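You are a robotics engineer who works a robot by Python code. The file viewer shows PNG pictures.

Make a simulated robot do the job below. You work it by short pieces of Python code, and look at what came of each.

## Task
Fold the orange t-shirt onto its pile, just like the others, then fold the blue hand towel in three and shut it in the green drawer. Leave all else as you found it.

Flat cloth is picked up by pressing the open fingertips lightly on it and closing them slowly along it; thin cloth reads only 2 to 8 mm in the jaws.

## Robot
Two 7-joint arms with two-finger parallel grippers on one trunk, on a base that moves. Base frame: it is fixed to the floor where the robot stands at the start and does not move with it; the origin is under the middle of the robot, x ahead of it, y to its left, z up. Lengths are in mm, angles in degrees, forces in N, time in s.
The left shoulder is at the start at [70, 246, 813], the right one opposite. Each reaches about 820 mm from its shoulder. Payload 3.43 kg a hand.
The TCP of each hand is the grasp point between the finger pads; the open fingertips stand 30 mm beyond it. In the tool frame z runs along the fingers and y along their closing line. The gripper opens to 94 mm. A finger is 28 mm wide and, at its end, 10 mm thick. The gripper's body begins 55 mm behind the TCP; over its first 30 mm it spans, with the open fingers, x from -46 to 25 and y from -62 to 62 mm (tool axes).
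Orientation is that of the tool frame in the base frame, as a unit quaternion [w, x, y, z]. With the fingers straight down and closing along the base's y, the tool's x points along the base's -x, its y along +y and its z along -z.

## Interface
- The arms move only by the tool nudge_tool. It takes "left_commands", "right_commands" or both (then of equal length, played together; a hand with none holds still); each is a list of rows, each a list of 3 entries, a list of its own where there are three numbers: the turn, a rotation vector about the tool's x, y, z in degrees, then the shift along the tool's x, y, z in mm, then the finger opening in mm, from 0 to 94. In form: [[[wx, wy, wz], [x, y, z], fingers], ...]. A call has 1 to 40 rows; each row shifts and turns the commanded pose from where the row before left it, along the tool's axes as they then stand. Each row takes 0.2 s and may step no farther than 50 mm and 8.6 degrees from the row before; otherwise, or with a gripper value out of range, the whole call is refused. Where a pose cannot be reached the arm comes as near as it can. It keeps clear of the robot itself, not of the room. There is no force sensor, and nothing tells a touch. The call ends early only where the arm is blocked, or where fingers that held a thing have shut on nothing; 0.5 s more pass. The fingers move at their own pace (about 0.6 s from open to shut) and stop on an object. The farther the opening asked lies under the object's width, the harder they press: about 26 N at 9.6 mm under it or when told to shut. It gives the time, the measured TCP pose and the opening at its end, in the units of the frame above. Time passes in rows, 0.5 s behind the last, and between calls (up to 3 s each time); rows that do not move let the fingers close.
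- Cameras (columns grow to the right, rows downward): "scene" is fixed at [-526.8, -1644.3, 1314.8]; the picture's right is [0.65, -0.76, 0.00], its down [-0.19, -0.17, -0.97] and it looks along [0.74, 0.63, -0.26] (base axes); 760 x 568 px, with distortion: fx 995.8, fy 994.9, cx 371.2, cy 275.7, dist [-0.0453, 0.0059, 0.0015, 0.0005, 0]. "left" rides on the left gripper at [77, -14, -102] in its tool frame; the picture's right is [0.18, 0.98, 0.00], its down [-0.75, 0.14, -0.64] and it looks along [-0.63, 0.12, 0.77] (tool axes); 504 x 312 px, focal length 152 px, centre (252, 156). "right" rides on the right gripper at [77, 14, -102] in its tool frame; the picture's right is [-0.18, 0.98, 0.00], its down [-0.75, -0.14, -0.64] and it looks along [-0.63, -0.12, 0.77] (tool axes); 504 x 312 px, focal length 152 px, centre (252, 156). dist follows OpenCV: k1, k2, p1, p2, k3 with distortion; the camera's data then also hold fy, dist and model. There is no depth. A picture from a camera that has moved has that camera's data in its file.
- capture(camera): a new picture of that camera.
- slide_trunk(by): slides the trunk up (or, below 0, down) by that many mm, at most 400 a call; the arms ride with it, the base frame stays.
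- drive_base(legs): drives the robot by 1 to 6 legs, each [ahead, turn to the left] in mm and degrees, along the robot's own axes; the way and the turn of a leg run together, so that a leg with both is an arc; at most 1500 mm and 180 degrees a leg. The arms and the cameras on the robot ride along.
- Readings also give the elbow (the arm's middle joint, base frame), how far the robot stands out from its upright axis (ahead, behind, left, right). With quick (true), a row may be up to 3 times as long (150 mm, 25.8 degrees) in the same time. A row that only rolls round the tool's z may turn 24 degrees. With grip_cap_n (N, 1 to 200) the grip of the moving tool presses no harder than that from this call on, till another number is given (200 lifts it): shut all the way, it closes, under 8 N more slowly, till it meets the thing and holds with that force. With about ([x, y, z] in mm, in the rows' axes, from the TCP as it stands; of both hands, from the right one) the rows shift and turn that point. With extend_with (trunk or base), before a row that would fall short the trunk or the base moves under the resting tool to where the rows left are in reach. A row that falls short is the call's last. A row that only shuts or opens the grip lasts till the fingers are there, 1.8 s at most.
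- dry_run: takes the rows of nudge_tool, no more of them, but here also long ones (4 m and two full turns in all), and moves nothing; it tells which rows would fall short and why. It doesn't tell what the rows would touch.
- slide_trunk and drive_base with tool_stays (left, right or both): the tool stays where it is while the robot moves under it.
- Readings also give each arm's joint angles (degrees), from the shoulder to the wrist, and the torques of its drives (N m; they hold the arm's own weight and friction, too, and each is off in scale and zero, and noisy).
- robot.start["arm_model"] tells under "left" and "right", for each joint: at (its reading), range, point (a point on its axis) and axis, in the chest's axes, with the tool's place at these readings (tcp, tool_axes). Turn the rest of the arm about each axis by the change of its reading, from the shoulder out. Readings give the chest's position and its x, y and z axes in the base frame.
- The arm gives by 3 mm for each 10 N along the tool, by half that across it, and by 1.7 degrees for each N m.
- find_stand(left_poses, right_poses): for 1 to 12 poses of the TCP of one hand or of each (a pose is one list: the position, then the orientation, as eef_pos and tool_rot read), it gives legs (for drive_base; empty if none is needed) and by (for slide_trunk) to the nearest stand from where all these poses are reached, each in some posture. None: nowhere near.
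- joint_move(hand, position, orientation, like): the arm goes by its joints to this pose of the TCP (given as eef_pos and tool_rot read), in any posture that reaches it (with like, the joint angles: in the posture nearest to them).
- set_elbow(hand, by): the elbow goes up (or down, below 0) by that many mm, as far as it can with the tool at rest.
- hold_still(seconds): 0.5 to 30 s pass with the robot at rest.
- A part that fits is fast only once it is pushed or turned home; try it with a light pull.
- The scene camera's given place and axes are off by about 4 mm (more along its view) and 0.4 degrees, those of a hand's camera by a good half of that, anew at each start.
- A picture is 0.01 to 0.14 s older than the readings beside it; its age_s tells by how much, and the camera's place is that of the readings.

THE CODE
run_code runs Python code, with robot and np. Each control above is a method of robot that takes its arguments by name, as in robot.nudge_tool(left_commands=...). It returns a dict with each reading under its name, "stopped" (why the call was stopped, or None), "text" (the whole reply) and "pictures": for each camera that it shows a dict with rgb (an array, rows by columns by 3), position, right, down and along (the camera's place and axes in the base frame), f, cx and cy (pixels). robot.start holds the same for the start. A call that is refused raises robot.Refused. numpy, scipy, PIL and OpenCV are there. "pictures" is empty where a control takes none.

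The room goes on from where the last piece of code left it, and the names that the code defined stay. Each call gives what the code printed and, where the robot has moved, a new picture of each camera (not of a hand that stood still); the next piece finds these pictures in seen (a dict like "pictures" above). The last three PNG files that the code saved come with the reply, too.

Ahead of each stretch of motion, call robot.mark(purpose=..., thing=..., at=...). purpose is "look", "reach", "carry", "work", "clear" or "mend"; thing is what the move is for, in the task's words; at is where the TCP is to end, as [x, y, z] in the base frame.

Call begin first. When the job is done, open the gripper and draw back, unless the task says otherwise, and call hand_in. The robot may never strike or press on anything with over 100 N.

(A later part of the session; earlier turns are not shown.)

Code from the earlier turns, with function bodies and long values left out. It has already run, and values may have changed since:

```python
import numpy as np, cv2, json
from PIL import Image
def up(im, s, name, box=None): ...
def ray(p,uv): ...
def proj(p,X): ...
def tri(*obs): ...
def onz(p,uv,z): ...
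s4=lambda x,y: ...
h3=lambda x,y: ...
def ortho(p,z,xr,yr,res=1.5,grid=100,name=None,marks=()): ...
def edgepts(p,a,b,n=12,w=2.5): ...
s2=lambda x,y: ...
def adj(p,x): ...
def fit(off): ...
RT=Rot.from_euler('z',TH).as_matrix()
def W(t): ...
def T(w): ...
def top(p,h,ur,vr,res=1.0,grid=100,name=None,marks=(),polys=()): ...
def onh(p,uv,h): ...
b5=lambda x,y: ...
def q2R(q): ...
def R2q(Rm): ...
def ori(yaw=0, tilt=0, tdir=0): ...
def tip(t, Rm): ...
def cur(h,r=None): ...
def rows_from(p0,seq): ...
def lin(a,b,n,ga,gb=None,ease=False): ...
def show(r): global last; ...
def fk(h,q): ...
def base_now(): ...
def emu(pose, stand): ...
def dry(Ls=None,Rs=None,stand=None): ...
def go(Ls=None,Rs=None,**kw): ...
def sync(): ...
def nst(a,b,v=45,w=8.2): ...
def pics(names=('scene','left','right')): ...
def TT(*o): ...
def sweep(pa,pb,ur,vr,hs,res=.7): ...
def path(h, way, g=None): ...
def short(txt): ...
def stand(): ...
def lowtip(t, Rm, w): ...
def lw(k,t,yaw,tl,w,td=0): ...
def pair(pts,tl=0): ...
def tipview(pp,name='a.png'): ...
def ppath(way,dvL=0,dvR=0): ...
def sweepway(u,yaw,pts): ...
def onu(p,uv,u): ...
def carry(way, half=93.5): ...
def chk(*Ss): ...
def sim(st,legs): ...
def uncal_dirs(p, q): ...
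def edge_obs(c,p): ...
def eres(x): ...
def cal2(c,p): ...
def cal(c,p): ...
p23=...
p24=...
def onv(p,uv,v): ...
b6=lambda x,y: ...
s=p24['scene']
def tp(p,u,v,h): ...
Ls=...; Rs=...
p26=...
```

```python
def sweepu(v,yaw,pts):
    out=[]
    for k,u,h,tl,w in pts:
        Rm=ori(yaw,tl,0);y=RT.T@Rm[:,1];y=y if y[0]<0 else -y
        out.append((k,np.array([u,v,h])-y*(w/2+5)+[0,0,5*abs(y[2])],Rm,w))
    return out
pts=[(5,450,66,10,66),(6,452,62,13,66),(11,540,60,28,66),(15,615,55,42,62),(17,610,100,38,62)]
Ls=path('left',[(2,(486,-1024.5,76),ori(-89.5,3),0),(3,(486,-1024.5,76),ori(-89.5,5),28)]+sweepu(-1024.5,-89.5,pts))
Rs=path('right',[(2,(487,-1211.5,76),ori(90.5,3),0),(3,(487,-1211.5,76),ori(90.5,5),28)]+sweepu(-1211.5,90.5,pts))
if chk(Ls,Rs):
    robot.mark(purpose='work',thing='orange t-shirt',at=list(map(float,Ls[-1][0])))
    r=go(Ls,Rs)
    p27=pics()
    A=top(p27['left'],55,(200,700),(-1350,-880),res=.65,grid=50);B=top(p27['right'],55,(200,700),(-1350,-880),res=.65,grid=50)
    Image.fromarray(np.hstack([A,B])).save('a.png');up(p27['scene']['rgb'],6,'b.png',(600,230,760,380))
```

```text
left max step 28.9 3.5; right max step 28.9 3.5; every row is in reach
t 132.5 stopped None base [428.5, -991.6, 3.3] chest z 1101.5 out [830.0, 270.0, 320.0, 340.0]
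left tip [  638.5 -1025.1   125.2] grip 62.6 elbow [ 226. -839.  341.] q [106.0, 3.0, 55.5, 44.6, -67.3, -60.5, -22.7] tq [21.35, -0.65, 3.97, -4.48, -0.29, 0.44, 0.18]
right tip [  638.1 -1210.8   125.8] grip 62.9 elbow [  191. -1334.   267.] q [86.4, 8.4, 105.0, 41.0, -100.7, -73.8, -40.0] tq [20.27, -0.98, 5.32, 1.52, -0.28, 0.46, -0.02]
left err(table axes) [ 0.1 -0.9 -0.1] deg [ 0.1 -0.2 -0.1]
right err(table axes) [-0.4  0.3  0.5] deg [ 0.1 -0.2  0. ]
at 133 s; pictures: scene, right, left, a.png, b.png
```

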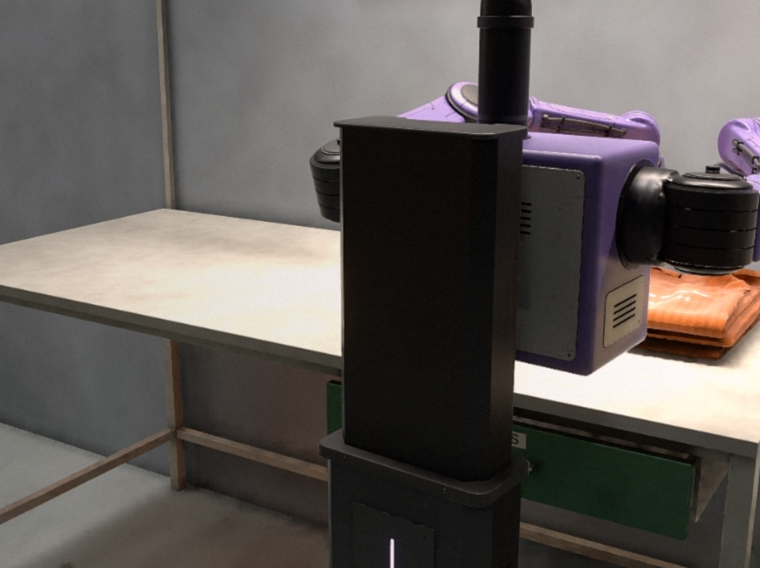

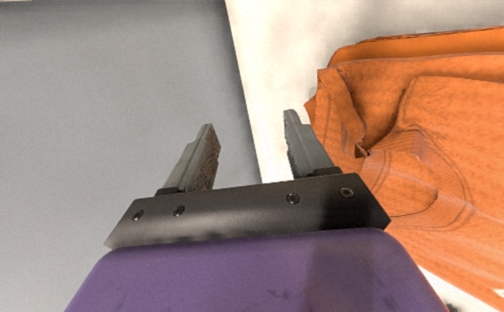

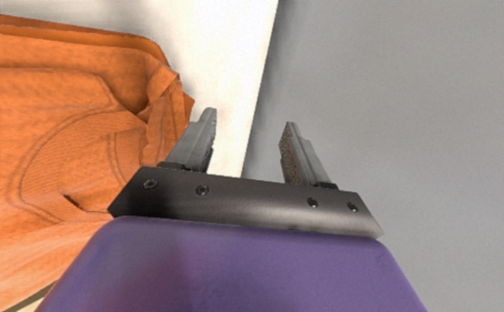

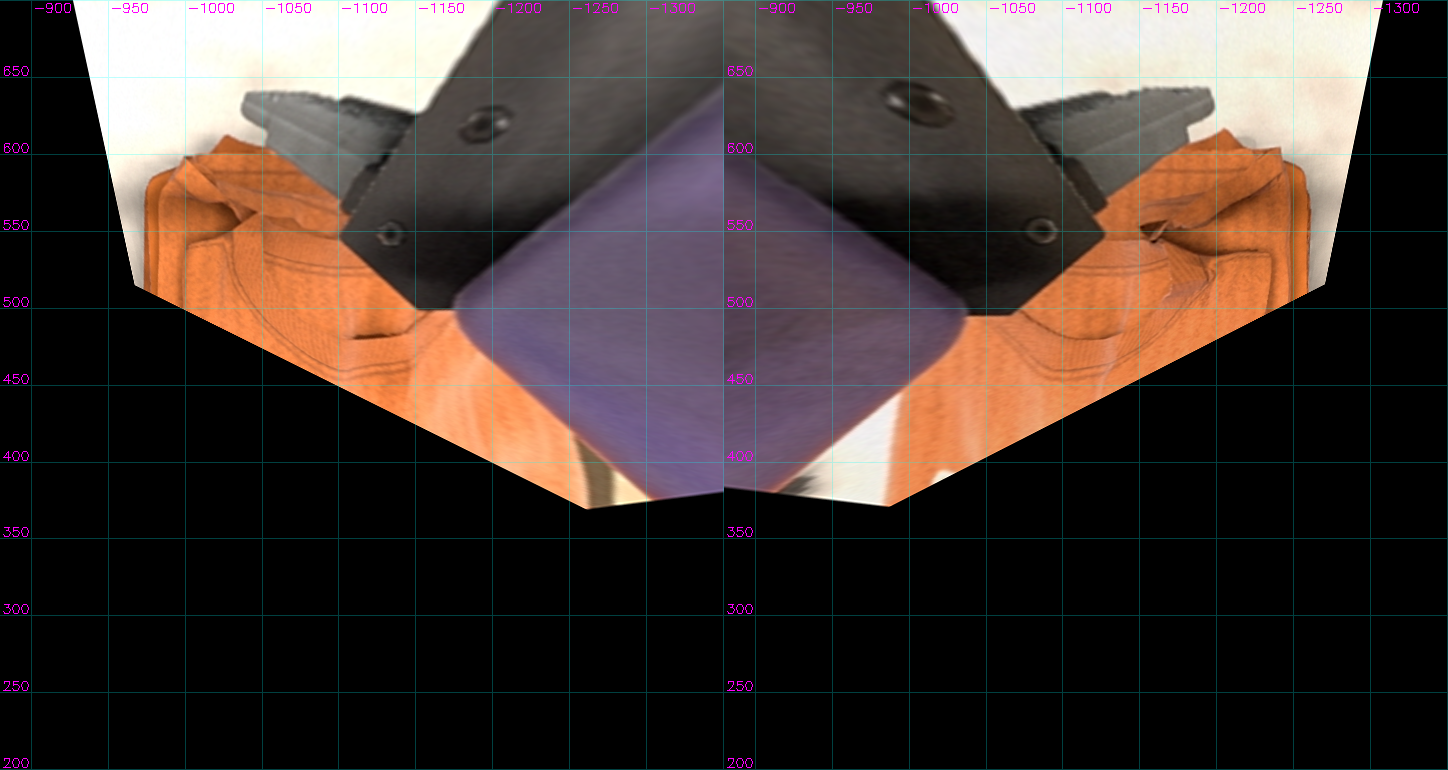

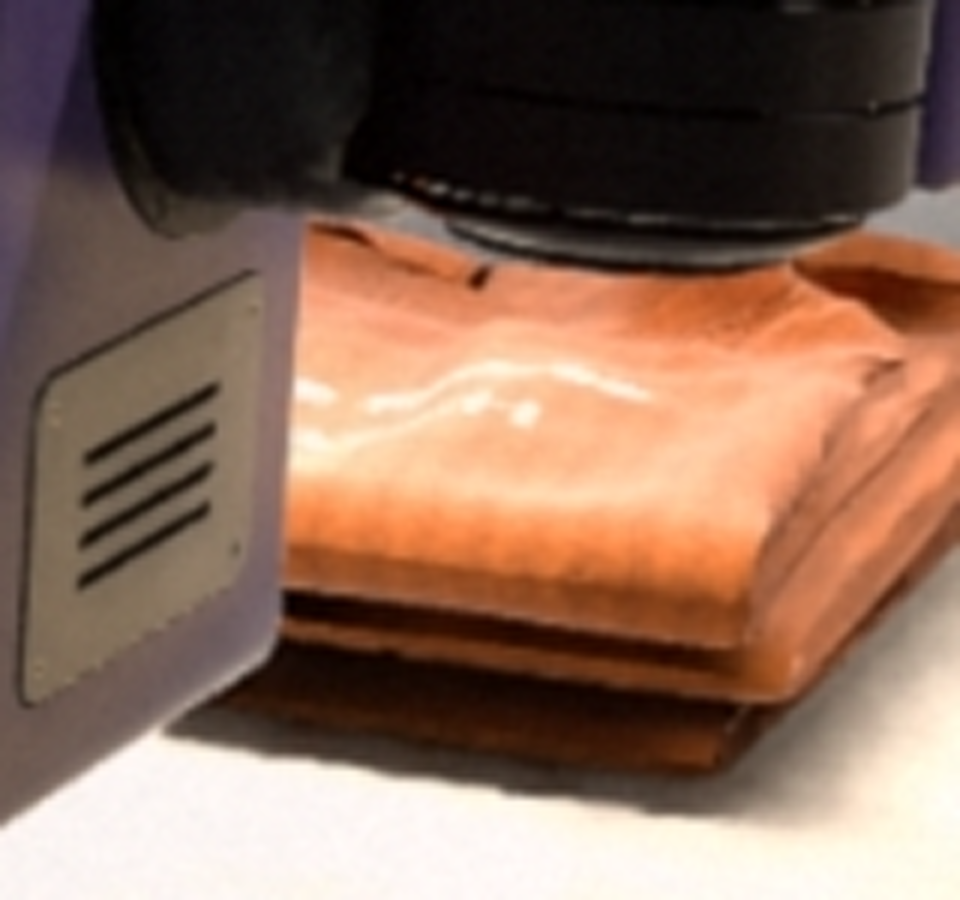

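```python
up(p27['left']['rgb'],5,'a.png',(0,10,240,280));up(p27['right']['rgb'],5,'b.png',(264,10,504,280))
```

```text
at 133 s; pictures: a.png, b.png
```

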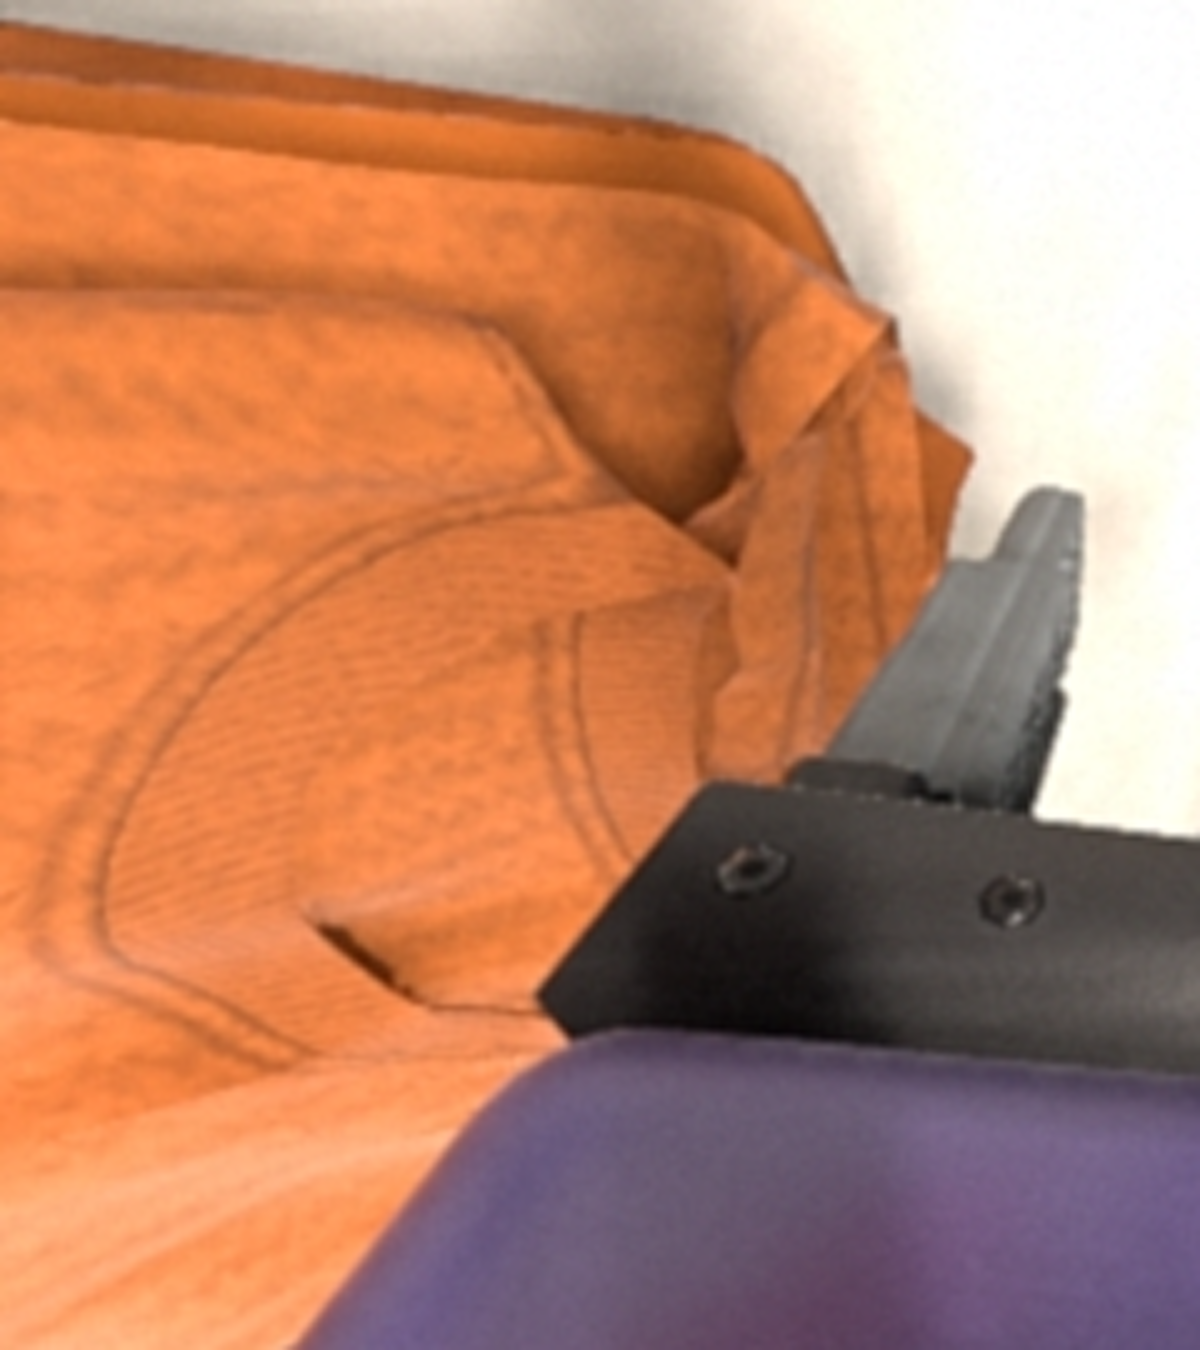

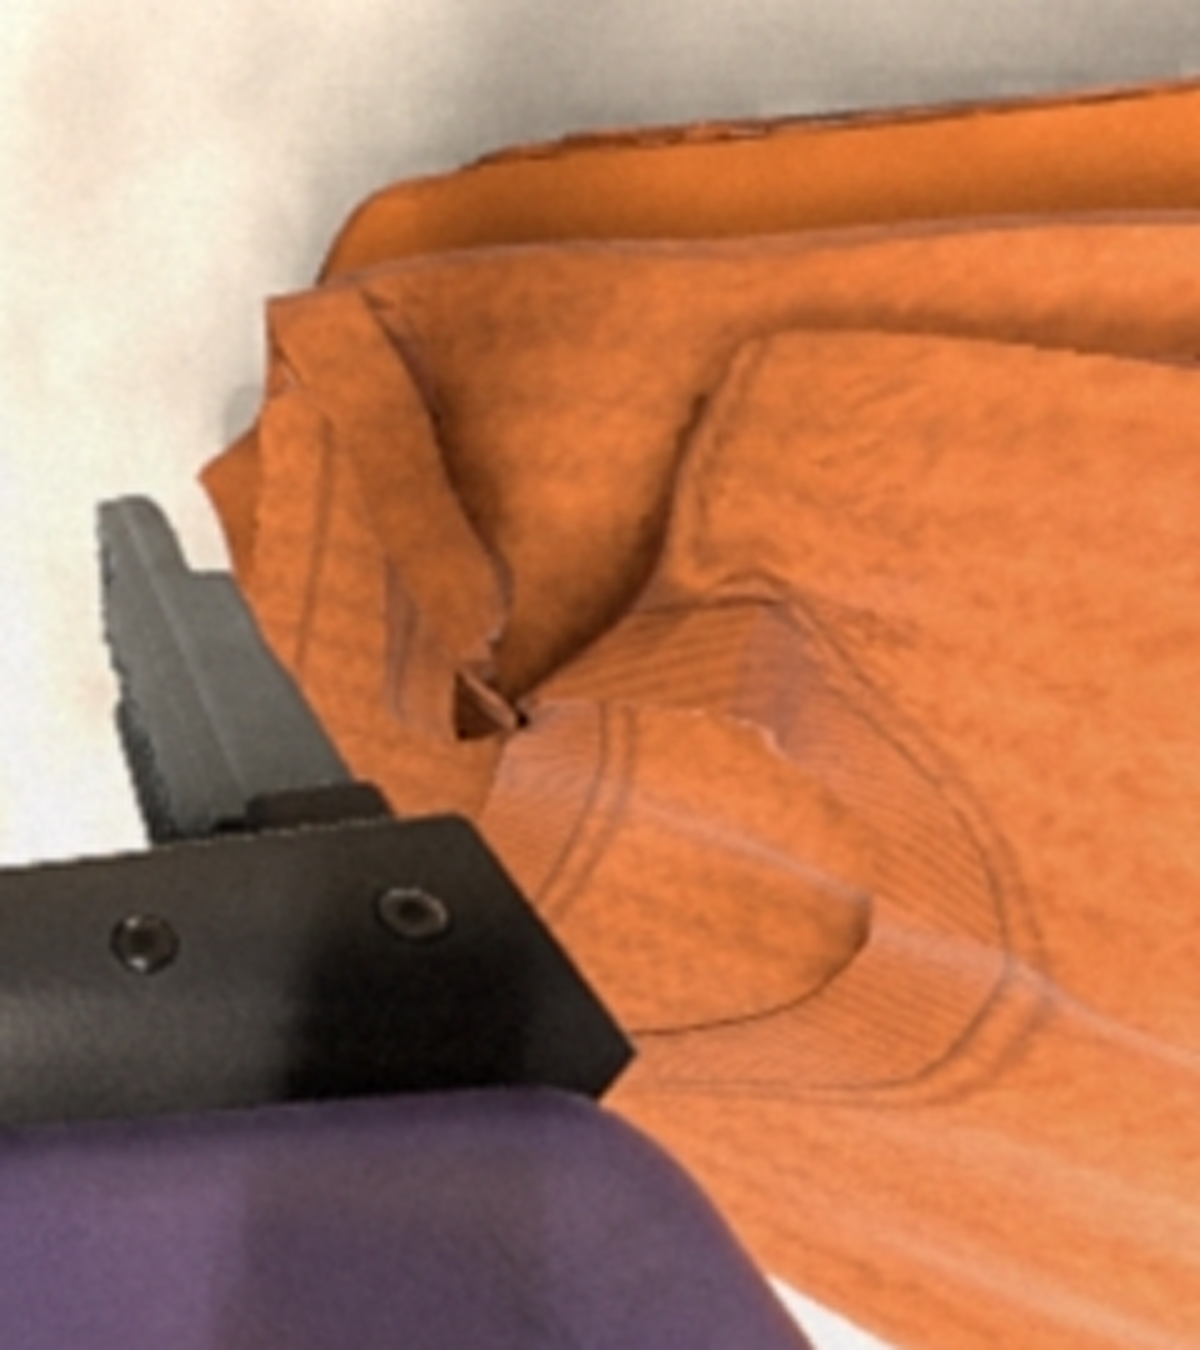

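```python
Ls=path('left',[(7,(524,-1016,92),ori(-89.5,3),50)])
Rs=path('right',[(7,(516,-1221,92),ori(90.5,3),50)])
if chk(Ls,Rs):
    robot.mark(purpose='mend',thing='orange t-shirt',at=list(map(float,Ls[-1][0])))
    r=go(Ls,Rs)
    p28=pics()
    A=top(p28['left'],60,(350,650),(-1200,-950),res=.4,grid=25);B=top(p28['right'],60,(350,650),(-1290,-1040),res=.4,grid=25)
    Image.fromarray(np.hstack([A,B])).save('a.png')
    hs=np.arange(30,90,1.)
    for c,regs in(('left',[((520,548),(-1012,-996)),((455,480),(-1110,-1070)),((552,575),(-1012,-985)),((578,604),(-1012,-990))]),('right',[((515,540),(-1242,-1226)),((455,480),(-1160,-1120)),((545,572),(-1252,-1226)),((578,604),(-1245,-1226))])):
        print(c,[sweep(p27[c],p28[c],*g,hs,res=.35) for g in regs])
    up(p28['left']['rgb'],5,'b.png',(130,40,370,200));up(p28['right']['rgb'],5,'c.png',(130,40,370,200))
```

```text
left max step 14.6 5.0; right max step 15.7 5.0; every row is in reach
t 134.7 stopped None base [428.5, -991.6, 3.3] chest z 1101.3 out [720.0, 270.0, 320.0, 340.0]
left tip [  524.1 -1016.1    92.4] grip 51.6 elbow [ 228. -837.  332.] q [103.5, 3.7, 62.9, 40.4, -33.4, -98.0, -22.5] tq [20.32, -0.71, 3.93, -3.74, 0.04, 0.23, 0.16]
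right tip [  515.9 -1221.     92.4] grip 48.9 elbow [  191. -1334.   270.] q [86.6, 8.2, 108.5, 39.6, -67.5, -118.3, -26.0] tq [20.01, -0.9, 5.0, 1.81, -0.02, -0.06, 0.03]
left err(table axes) [-0.1 -0.2  0.3] deg [ 0.  -0.3  0.1]
right err(table axes) [-0.1 -0.   0.4] deg [ 0.  -0.  -0.1]
left [(np.float64(47.0), np.float64(0.54)), (np.float64(59.0), np.float64(0.11)), (np.float64(62.0), np.float64(0.59)), (np.float64(37.0), np.float64(0.46))]
right [(np.float64(51.0), np.float64(0.61)), (np.float64(53.0), np.float64(0.09)), (np.float64(51.0), np.float64(0.74)), (np.float64(58.0), np.float64(0.61))]
at 135 s; pictures: scene, right, left, a.png, b.png, c.png
```

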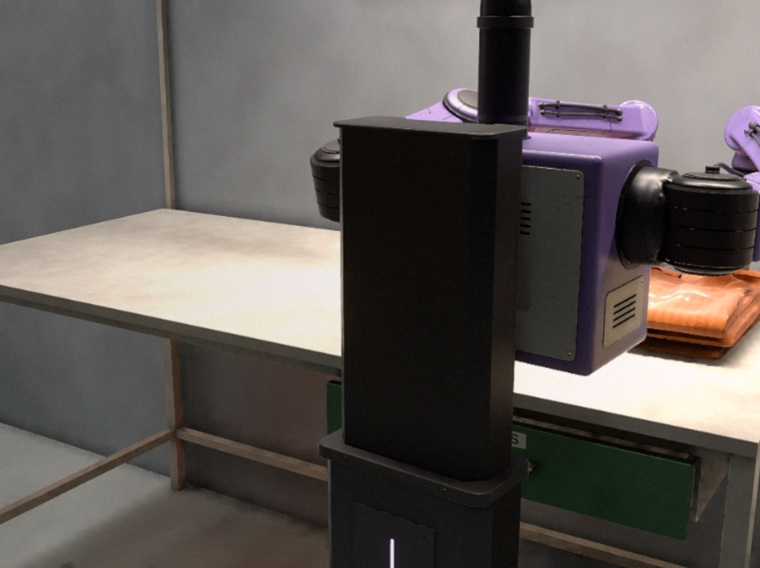

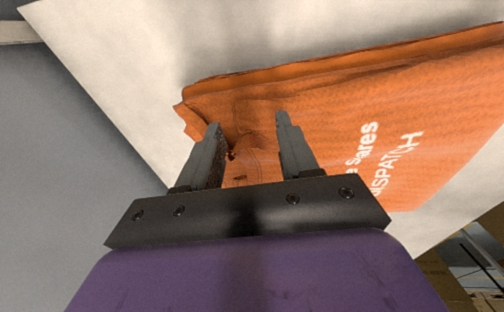

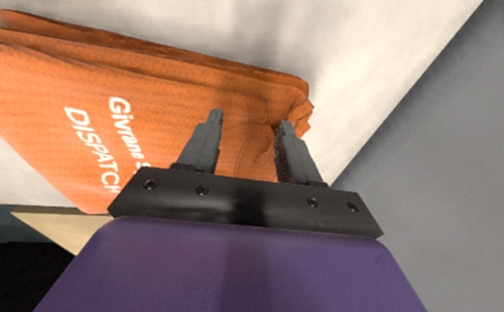

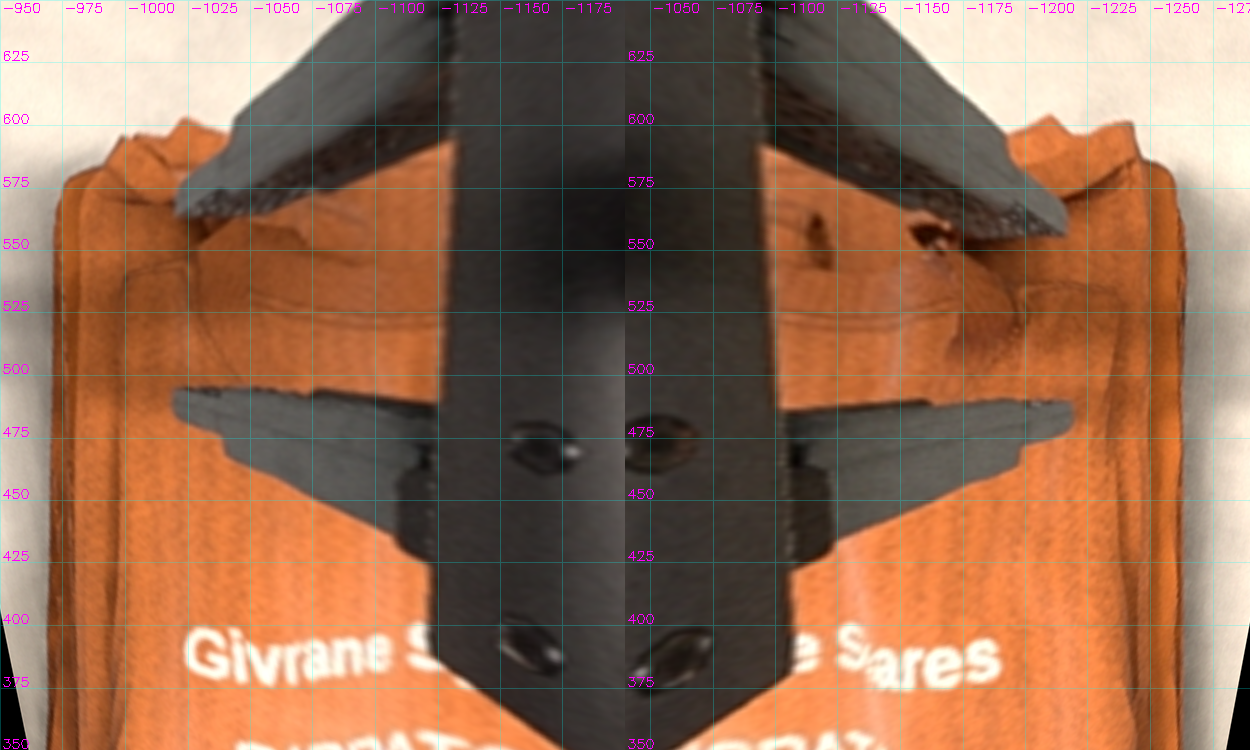

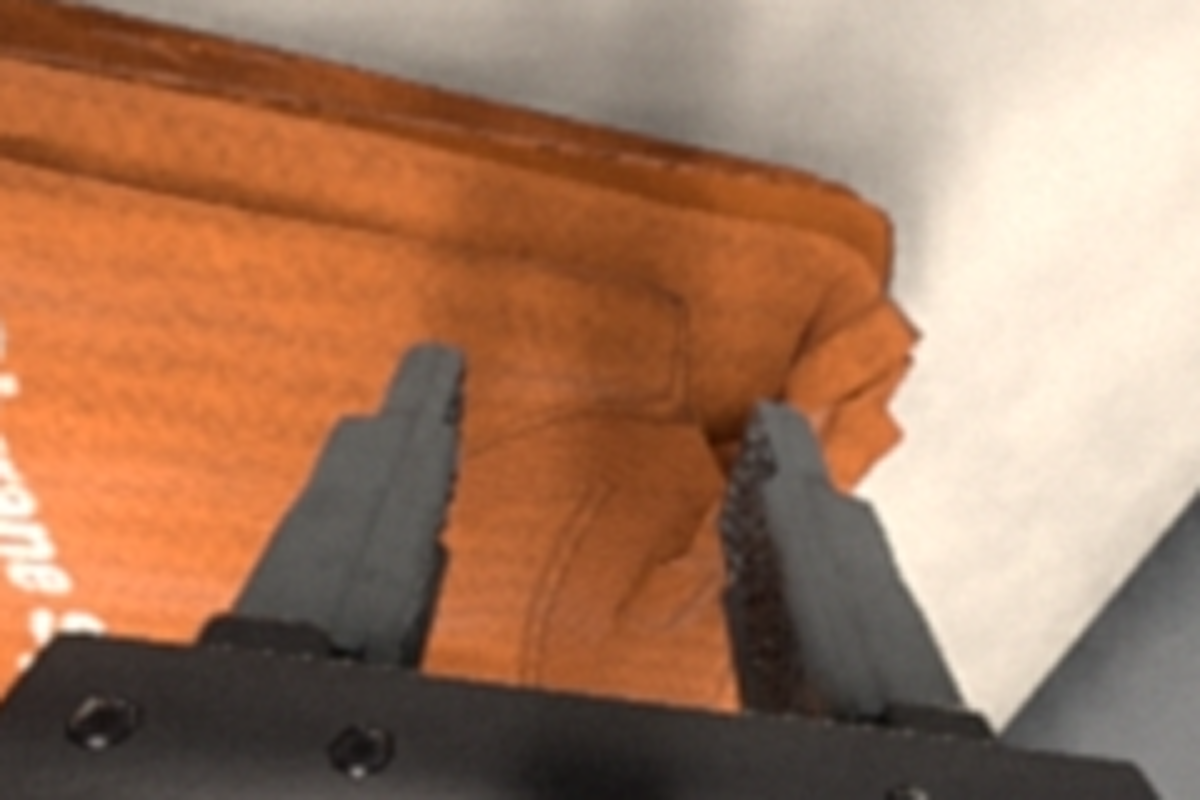

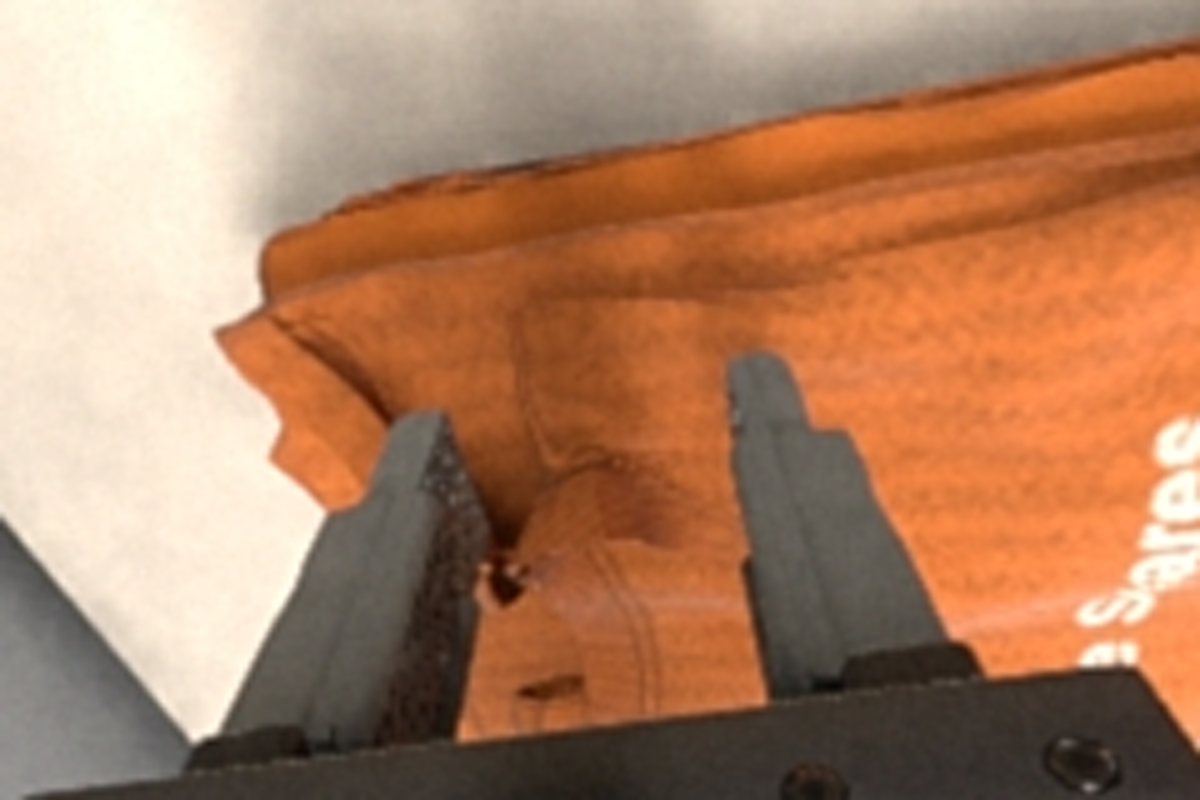

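```python
for n,c,a_,b_ in[('L shoulder','left',(95.6,73.2),(266,99.2)),('L seam','left',(111.6,105.2),(266.2,121.2)),('L hem','left',(178,73.6),(313.6,106.6)),('R shoulder','right',(413.6,77.6),(233.2,100.6)),('R seam','right',(401.6,124.6),(239.2,133.6)),('R hem','right',(317.2,69.2),(172.6,105.8))]:
    print(n,TT((p27[c],a_),(p28[c],b_)))
print('collar low',TT((p27['left'],(20,196)),(p27['right'],(264+201.5,10+192))))
print('R shoulder w scene',TT((p28['right'],(233.2,100.6)),(p28['scene'],b6(900,360))))
for ur,vr in(((370,405),(-1075,-1030)),((370,405),(-1120,-1080)),((320,355),(-1150,-1050)),((370,405),(-1200,-1160))):
    print(sweep(p28['left'],p28['right'],ur,vr,hs),sweep(p28['left'],p26['left'],ur,vr,hs),sweep(p28['right'],p26['right'],ur,vr,hs))
```

```text
L shoulder (array([ 540. , -999.7,   59.3]), [0.1, 0.1])
L seam (array([  542.1, -1016.3,    77.1]), [0.2, 0.2])
L hem (array([ 597.9, -999.7,   55.7]), [0.1, 0.1])
R shoulder (array([  534.7, -1233.1,    48.9]), [0.7, 0.7])
R seam (array([  531.1, -1207.1,    75.9]), [0.8, 0.8])
R hem (array([  604.3, -1241.3,    54.8]), [0.1, 0.1])
collar low (array([  452.5, -1113.3,    35.2]), [2.0, 2.0])
R shoulder w scene (array([  534.9, -1231.5,    48.2]), [2.0, 2.0])
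(np.float64(36.0), np.float64(0.28)) (np.float64(40.0), np.float64(0.63)) (np.float64(86.0), np.float64(0.19))
(np.float64(55.0), np.float64(0.36)) (np.float64(44.0), np.float64(0.78)) (np.float64(35.0), np.float64(0.62))
(np.float64(56.0), np.float64(0.25)) (np.float64(45.0), np.float64(0.93)) (np.float64(41.0), np.float64(0.48))
(np.float64(88.0), np.float64(0.26)) (np.float64(45.0), np.float64(0.2)) (np.float64(52.0), np.float64(0.64))
at 135 s; pictures: none, as the robot has not moved
```

```python
Ls=path('left',[(2,(523,-1014,64),ori(-89.5,0),50),(4,(523,-1014,49),ori(-89.5,0))])
Rs=path('right',[(2,(516,-1220,64),ori(90.5,0),50),(4,(516,-1220,48),ori(90.5,0))])
if chk(Ls,Rs):
    r=go(Ls,Rs)
    p29=pics();tipview(p29)
```

```text
left max step 15.9 1.5; right max step 15.7 1.5; every row is in reach
t 136.3 stopped None base [428.5, -991.6, 3.3] chest z 1101.3 out [730.0, 270.0, 310.0, 310.0]
left tip [  523.2 -1014.     49.2] grip 49.7 elbow [ 230. -852.  303.] q [97.8, 0.7, 61.9, 33.2, -32.1, -98.1, -26.1] tq [20.1, -0.96, 3.53, -3.68, 0.01, 0.25, 0.17]
right tip [  516.1 -1220.4    48.7] grip 49.1 elbow [  193. -1311.   258.] q [84.7, 3.8, 105.9, 30.5, -68.8, -114.0, -32.2] tq [19.29, -0.18, 4.0, 2.13, -0.02, 0.06, 0.05]
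left err(table axes) [0.1 0.  0.2] deg [-0.1 -0.1 -0. ]
right err(table axes) [-0.  -0.3  0.7] deg [-0.2 -0.2 -0. ]
at 136 s; pictures: scene, right, left, a.png
```

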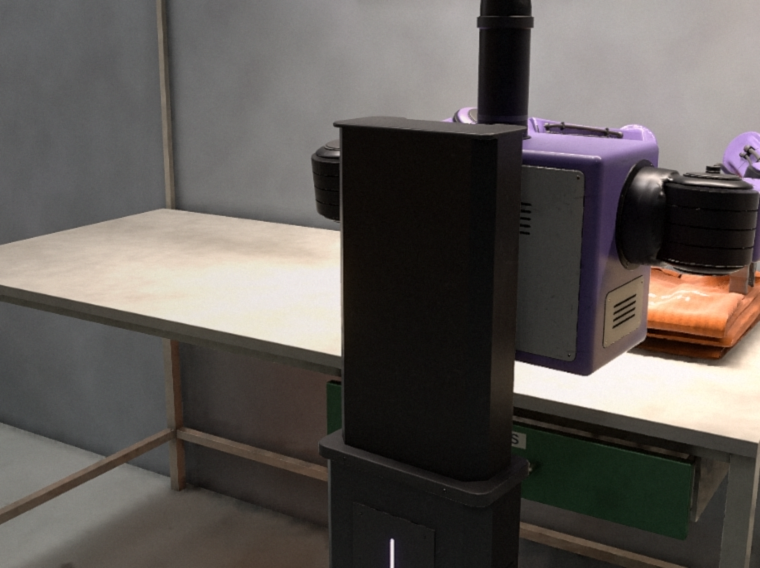

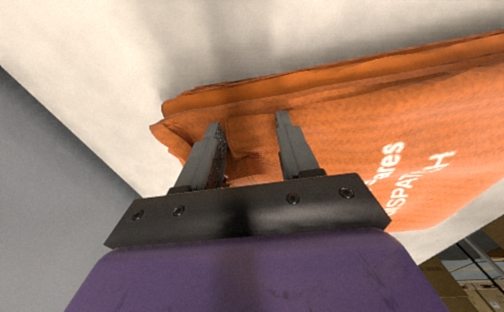

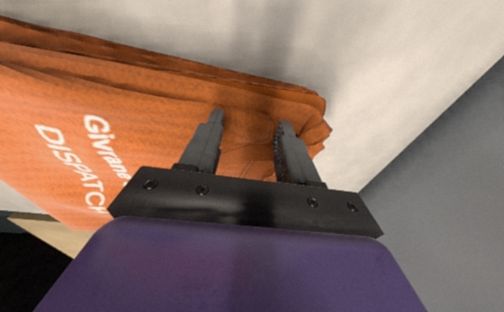

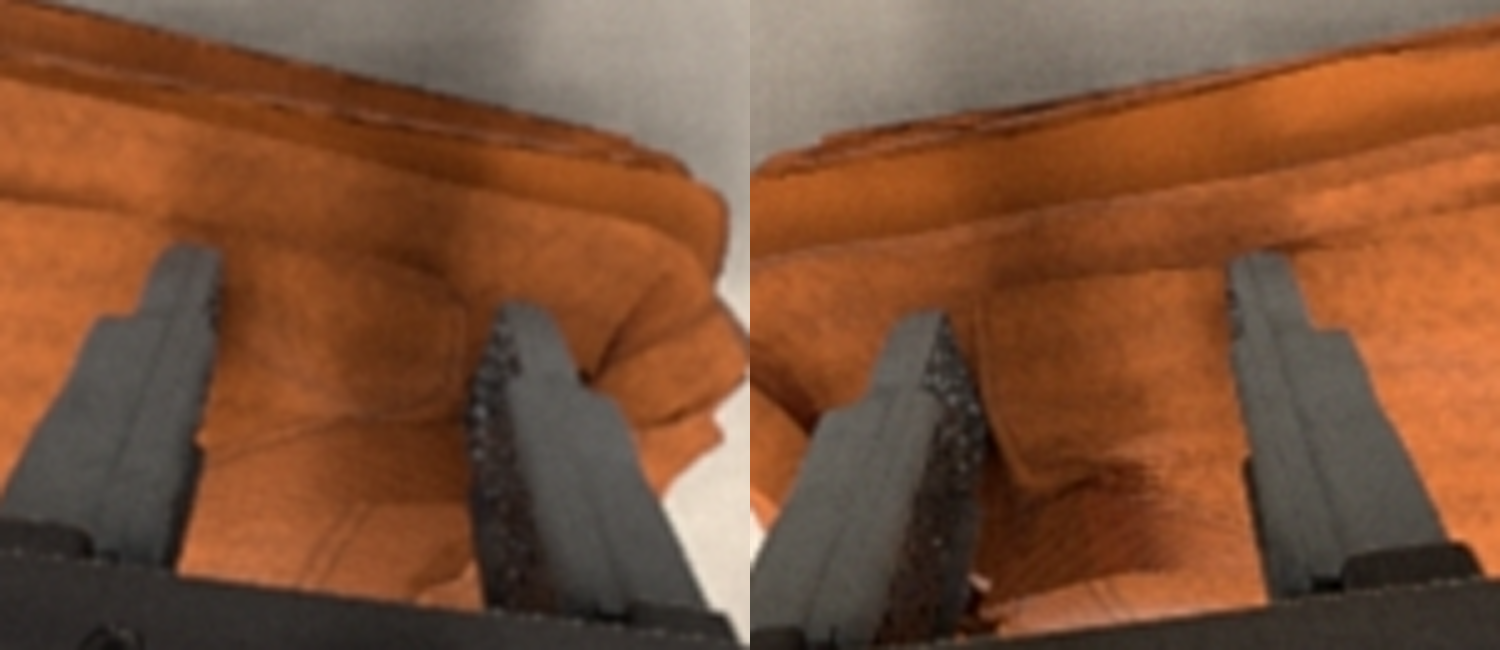

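```python
print(TT((p27['left'],(95.6,73.2)),(p28['left'],(266,99.2)),(p29['left'],(271.2,118.6))))
print(TT((p27['right'],(413.6,77.6)),(p28['right'],(233.2,100.6)),(p29['right'],(224.6,117.6))))
hs=np.arange(10,80,1.)
for c,regs in(('left',[((505,535),(-1030,-1002)),((440,470),(-1030,-1002)),((570,600),(-1003,-985)),((440,480),(-1000,-985)),((370,405),(-1070,-1020))]),('right',[((497,530),(-1232,-1205)),((430,465),(-1232,-1205)),((565,600),(-1252,-1232)),((440,480),(-1250,-1236)),((370,405),(-1200,-1160))])):
    print(c,[tuple(map(float,sweep(p28[c],p29[c],*g,hs,res=.35))) for g in regs])
```

```text
(array([  539.9, -1000.7,    55.4]), [0.2, 0.9, 0.7])
(array([  535.1, -1233.8,    49.4]), [1.2, 0.4, 1.1])
left [(44.0, 0.36), (44.0, 0.85), (29.0, 0.84), (46.0, 0.91), (61.0, 0.97)]
right [(30.0, 0.6), (40.0, 0.76), (33.0, 0.81), (48.0, 0.89), (68.0, 0.93)]
at 136 s; pictures: none, as the robot has not moved
```

```python
Ls=path('left',[(2,(522,-1014,37),ori(-89.5,0))]);Rs=path('right',[(2,(516,-1219,36),ori(90.5,0))])
r=go(Ls,Rs);p30=pics();tipview(p30)
```

```text
t 137.2 stopped None base [428.6, -991.6, 3.3] chest z 1101.7 out [730.0, 270.0, 310.0, 310.0]
left tip [  521.7 -1014.     43.1] grip 49.1 elbow [ 230. -853.  300.] q [97.1, 0.7, 61.5, 33.2, -32.3, -97.2, -26.6] tq [14.4, -1.11, 1.54, -0.65, 0.33, -0.07, 0.2]
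right tip [  514.9 -1219.9    42.3] grip 48.6 elbow [  192. -1308.   256.] q [84.2, 3.2, 105.3, 29.4, -69.1, -112.7, -33.3] tq [13.15, -2.58, 2.33, 1.5, 0.62, 0.24, 0.02]
left err(table axes) [-0.4  0.1  6.1] deg [-0.2 -0.2 -0. ]
right err(table axes) [-1.1 -0.8  6.3] deg [-0.2 -0.2 -0. ]
at 137 s; pictures: scene, right, left, a.png
```

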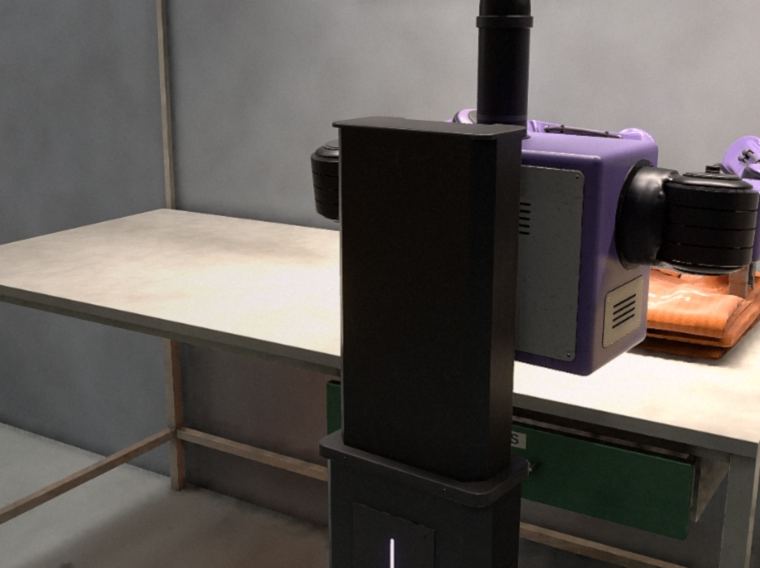

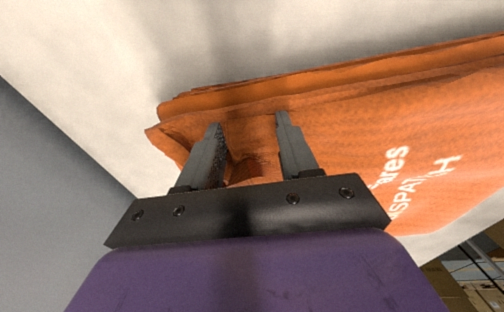

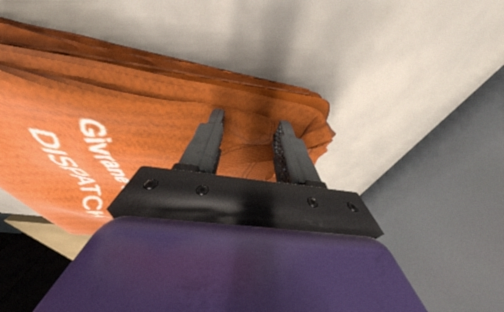

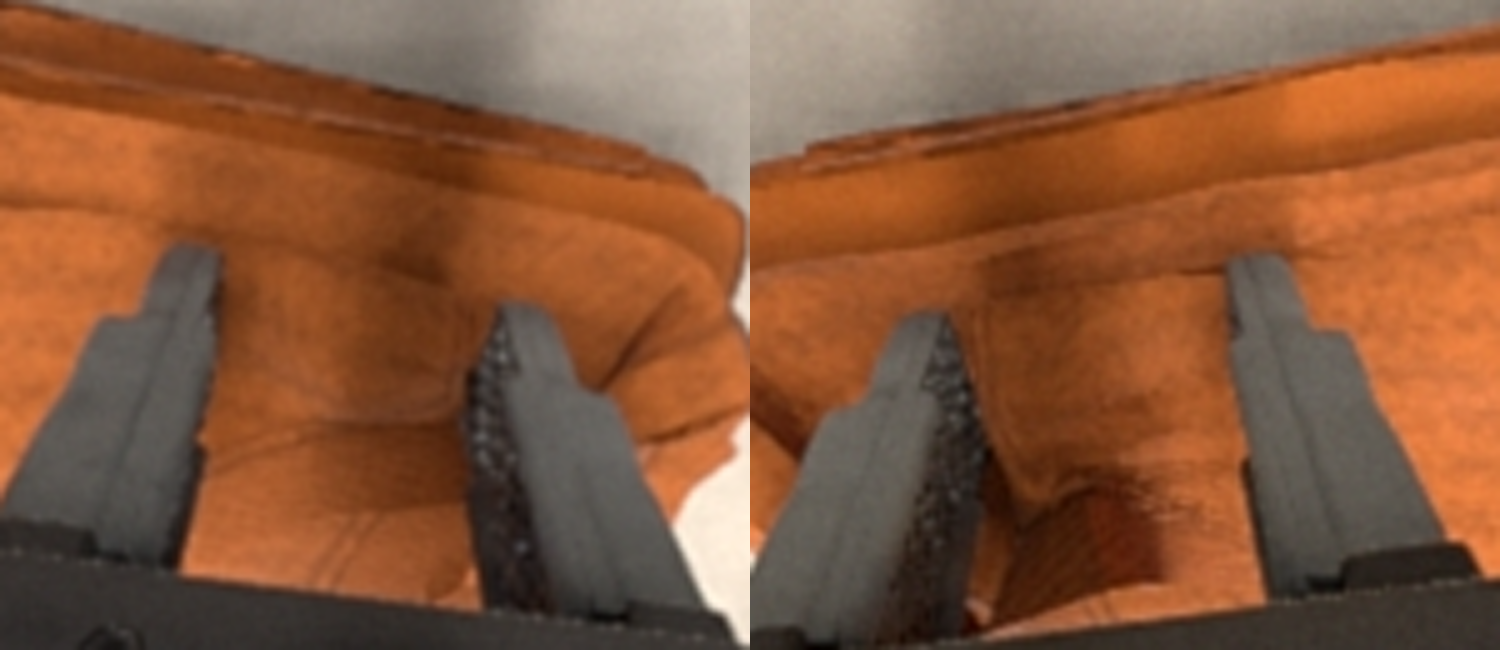

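```python
Ls=path('left',[(1,(522,-1014,41.5),ori(-89.5,0),50),(8,(501,-1014,41.5),ori(-89.5,0),0),(9,(501,-1014,41.5),ori(-89.5,0),0)])
Rs=path('right',[(1,(515,-1219,41),ori(90.5,0),50),(8,(494,-1219,41),ori(90.5,0),0),(9,(494,-1219,41),ori(90.5,0),0)])
r=go(Ls,Rs);p31=pics();tipview(p31);up(p31['scene']['rgb'],6,'b.png',(600,230,760,380))
```

```text
t 139.5 stopped None base [428.6, -991.6, 3.3] chest z 1100.6 out [710.0, 270.0, 340.0, 350.0]
left tip [  501.4 -1014.7    44.3] grip 7.8 elbow [ 232. -820.  317.] q [100.5, 7.0, 63.0, 47.8, -36.5, -94.1, -20.7] tq [17.2, -0.68, 3.68, -1.27, 0.41, -0.07, 0.17]
right tip [  494.9 -1218.7    43.6] grip 6.8 elbow [  186. -1351.   241.] q [81.2, 11.8, 107.5, 47.0, -68.2, -116.7, -23.4] tq [16.21, -0.29, 4.12, 1.69, 0.23, -0.37, 0.07]
left err(table axes) [ 0.2 -0.7  2.8] deg [-0.  -0.3 -0. ]
right err(table axes) [0.7 0.3 2.6] deg [-0.1 -0.4  0.2]
at 140 s; pictures: scene, right, left, a.png, b.png
```

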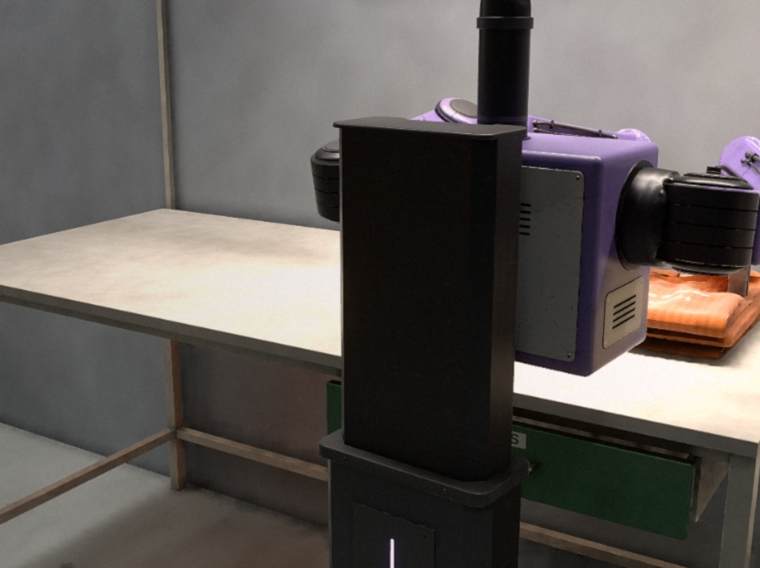

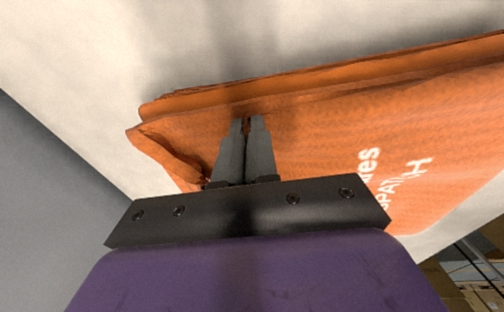

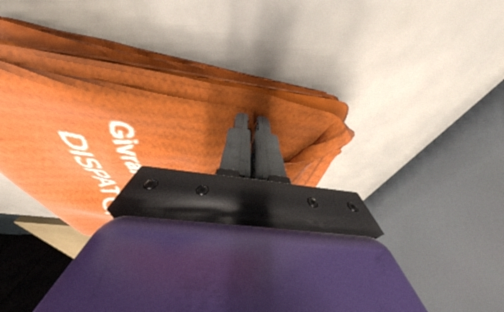

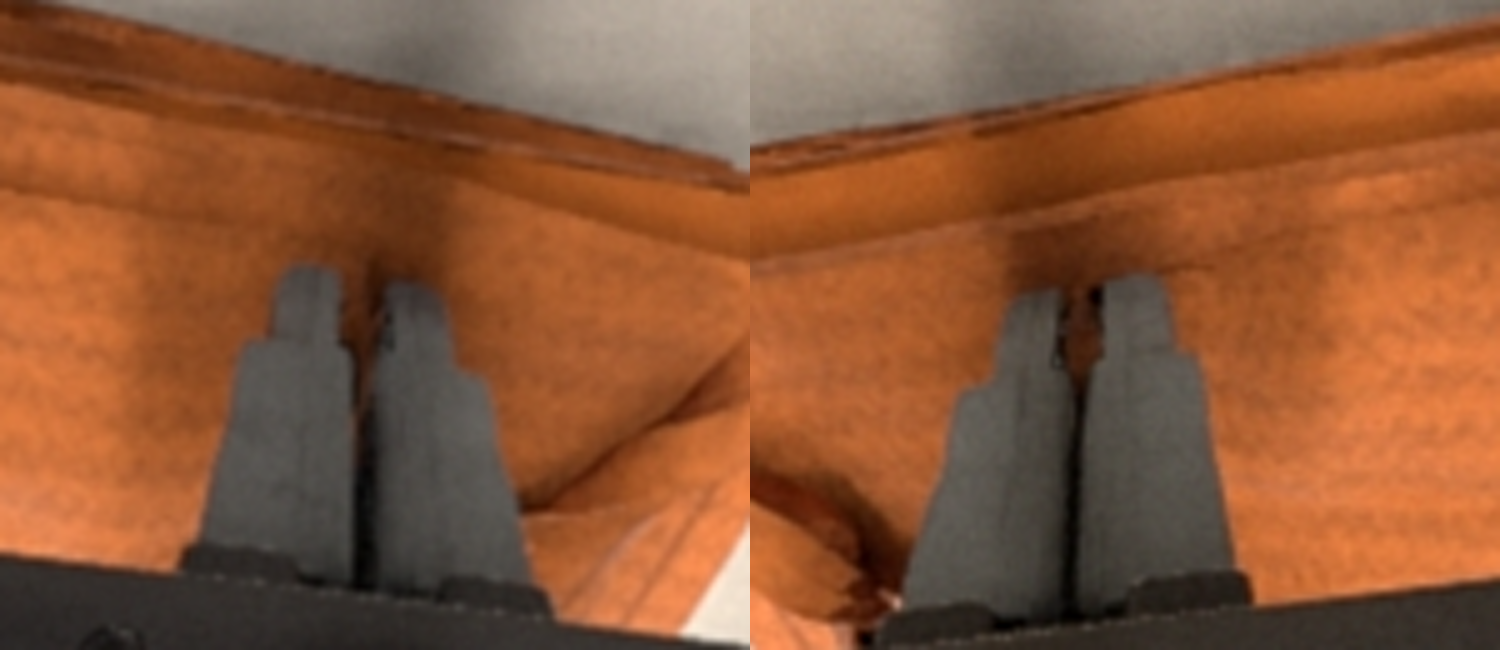

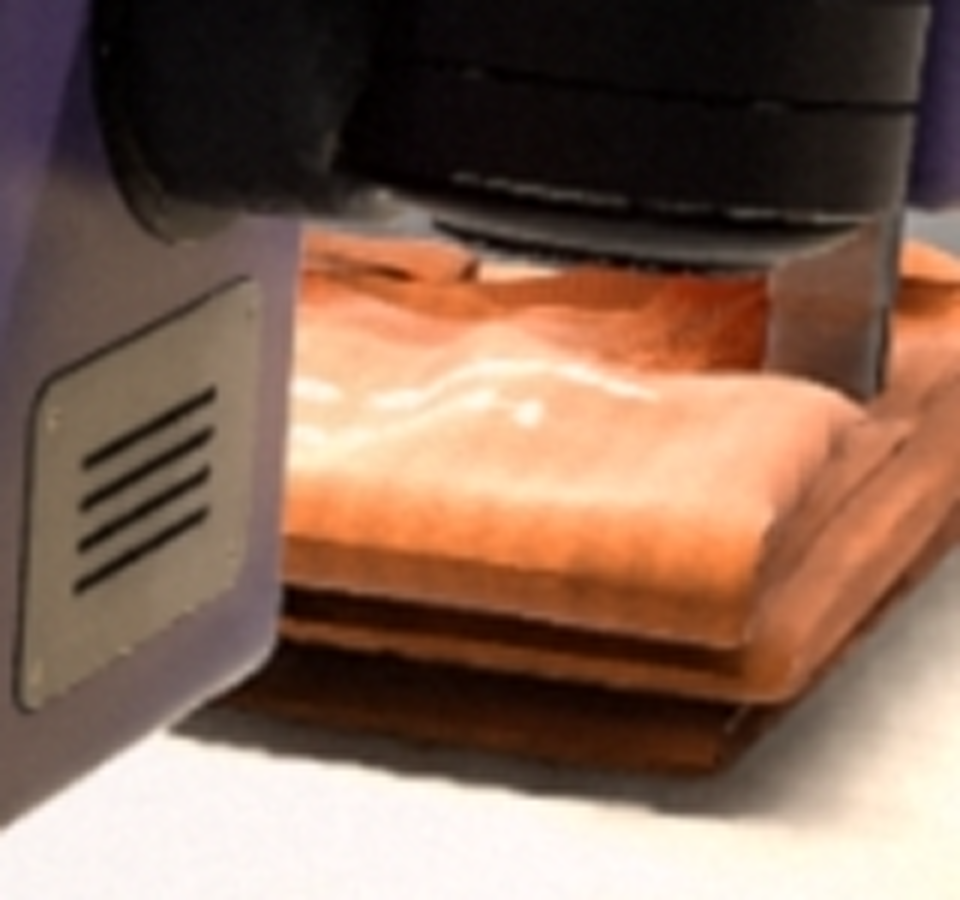

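```python
Ls=path('left',[(2,(505,-1012,64),ori(-89.5,3)),(6,(540,-1008,66),ori(-89.5,12))])
Rs=path('right',[(2,(499,-1221,64),ori(90.5,3)),(6,(538,-1226,66),ori(90.5,12))])
if chk(Ls,Rs):
    robot.mark(purpose='mend',thing='orange t-shirt',at=list(map(float,Ls[-1][0])))
    r=go(Ls,Rs);p32=pics()
    A=top(p32['left'],50,(200,700),(-1350,-880),res=.65,grid=50);B=top(p32['right'],50,(200,700),(-1350,-880),res=.65,grid=50)
    Image.fromarray(np.hstack([A,B])).save('a.png');up(p32['scene']['rgb'],6,'b.png',(600,230,760,380));tipview(p32,'c.png')
```

```text
left max step 14.7 2.3; right max step 15.1 2.3; every row is in reach
t 141.5 stopped None base [428.6, -991.6, 3.3] chest z 1101.6 out [730.0, 270.0, 350.0, 360.0]
left tip [  539.6 -1008.6    66.2] grip 7.6 elbow [ 229. -809.  336.] q [104.4, 9.0, 60.3, 52.5, -46.4, -82.3, -22.2] tq [20.82, -0.45, 4.79, -3.53, -0.29, 0.3, 0.19]
right tip [  538.  -1226.8    66.5] grip 6.5 elbow [  185. -1358.   248.] q [82.2, 13.2, 108.5, 48.5, -79.5, -104.7, -29.8] tq [19.68, -0.39, 5.66, 1.8, -0.43, 0.13, 0.0]
left err(table axes) [-0.5 -0.7  0.2] deg [ 0.2 -0.1 -0.3]
right err(table axes) [-0.  -0.8  0.5] deg [-0.1 -0.1  0.2]
at 142 s; pictures: scene, right, left, a.png, b.png, c.png
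```

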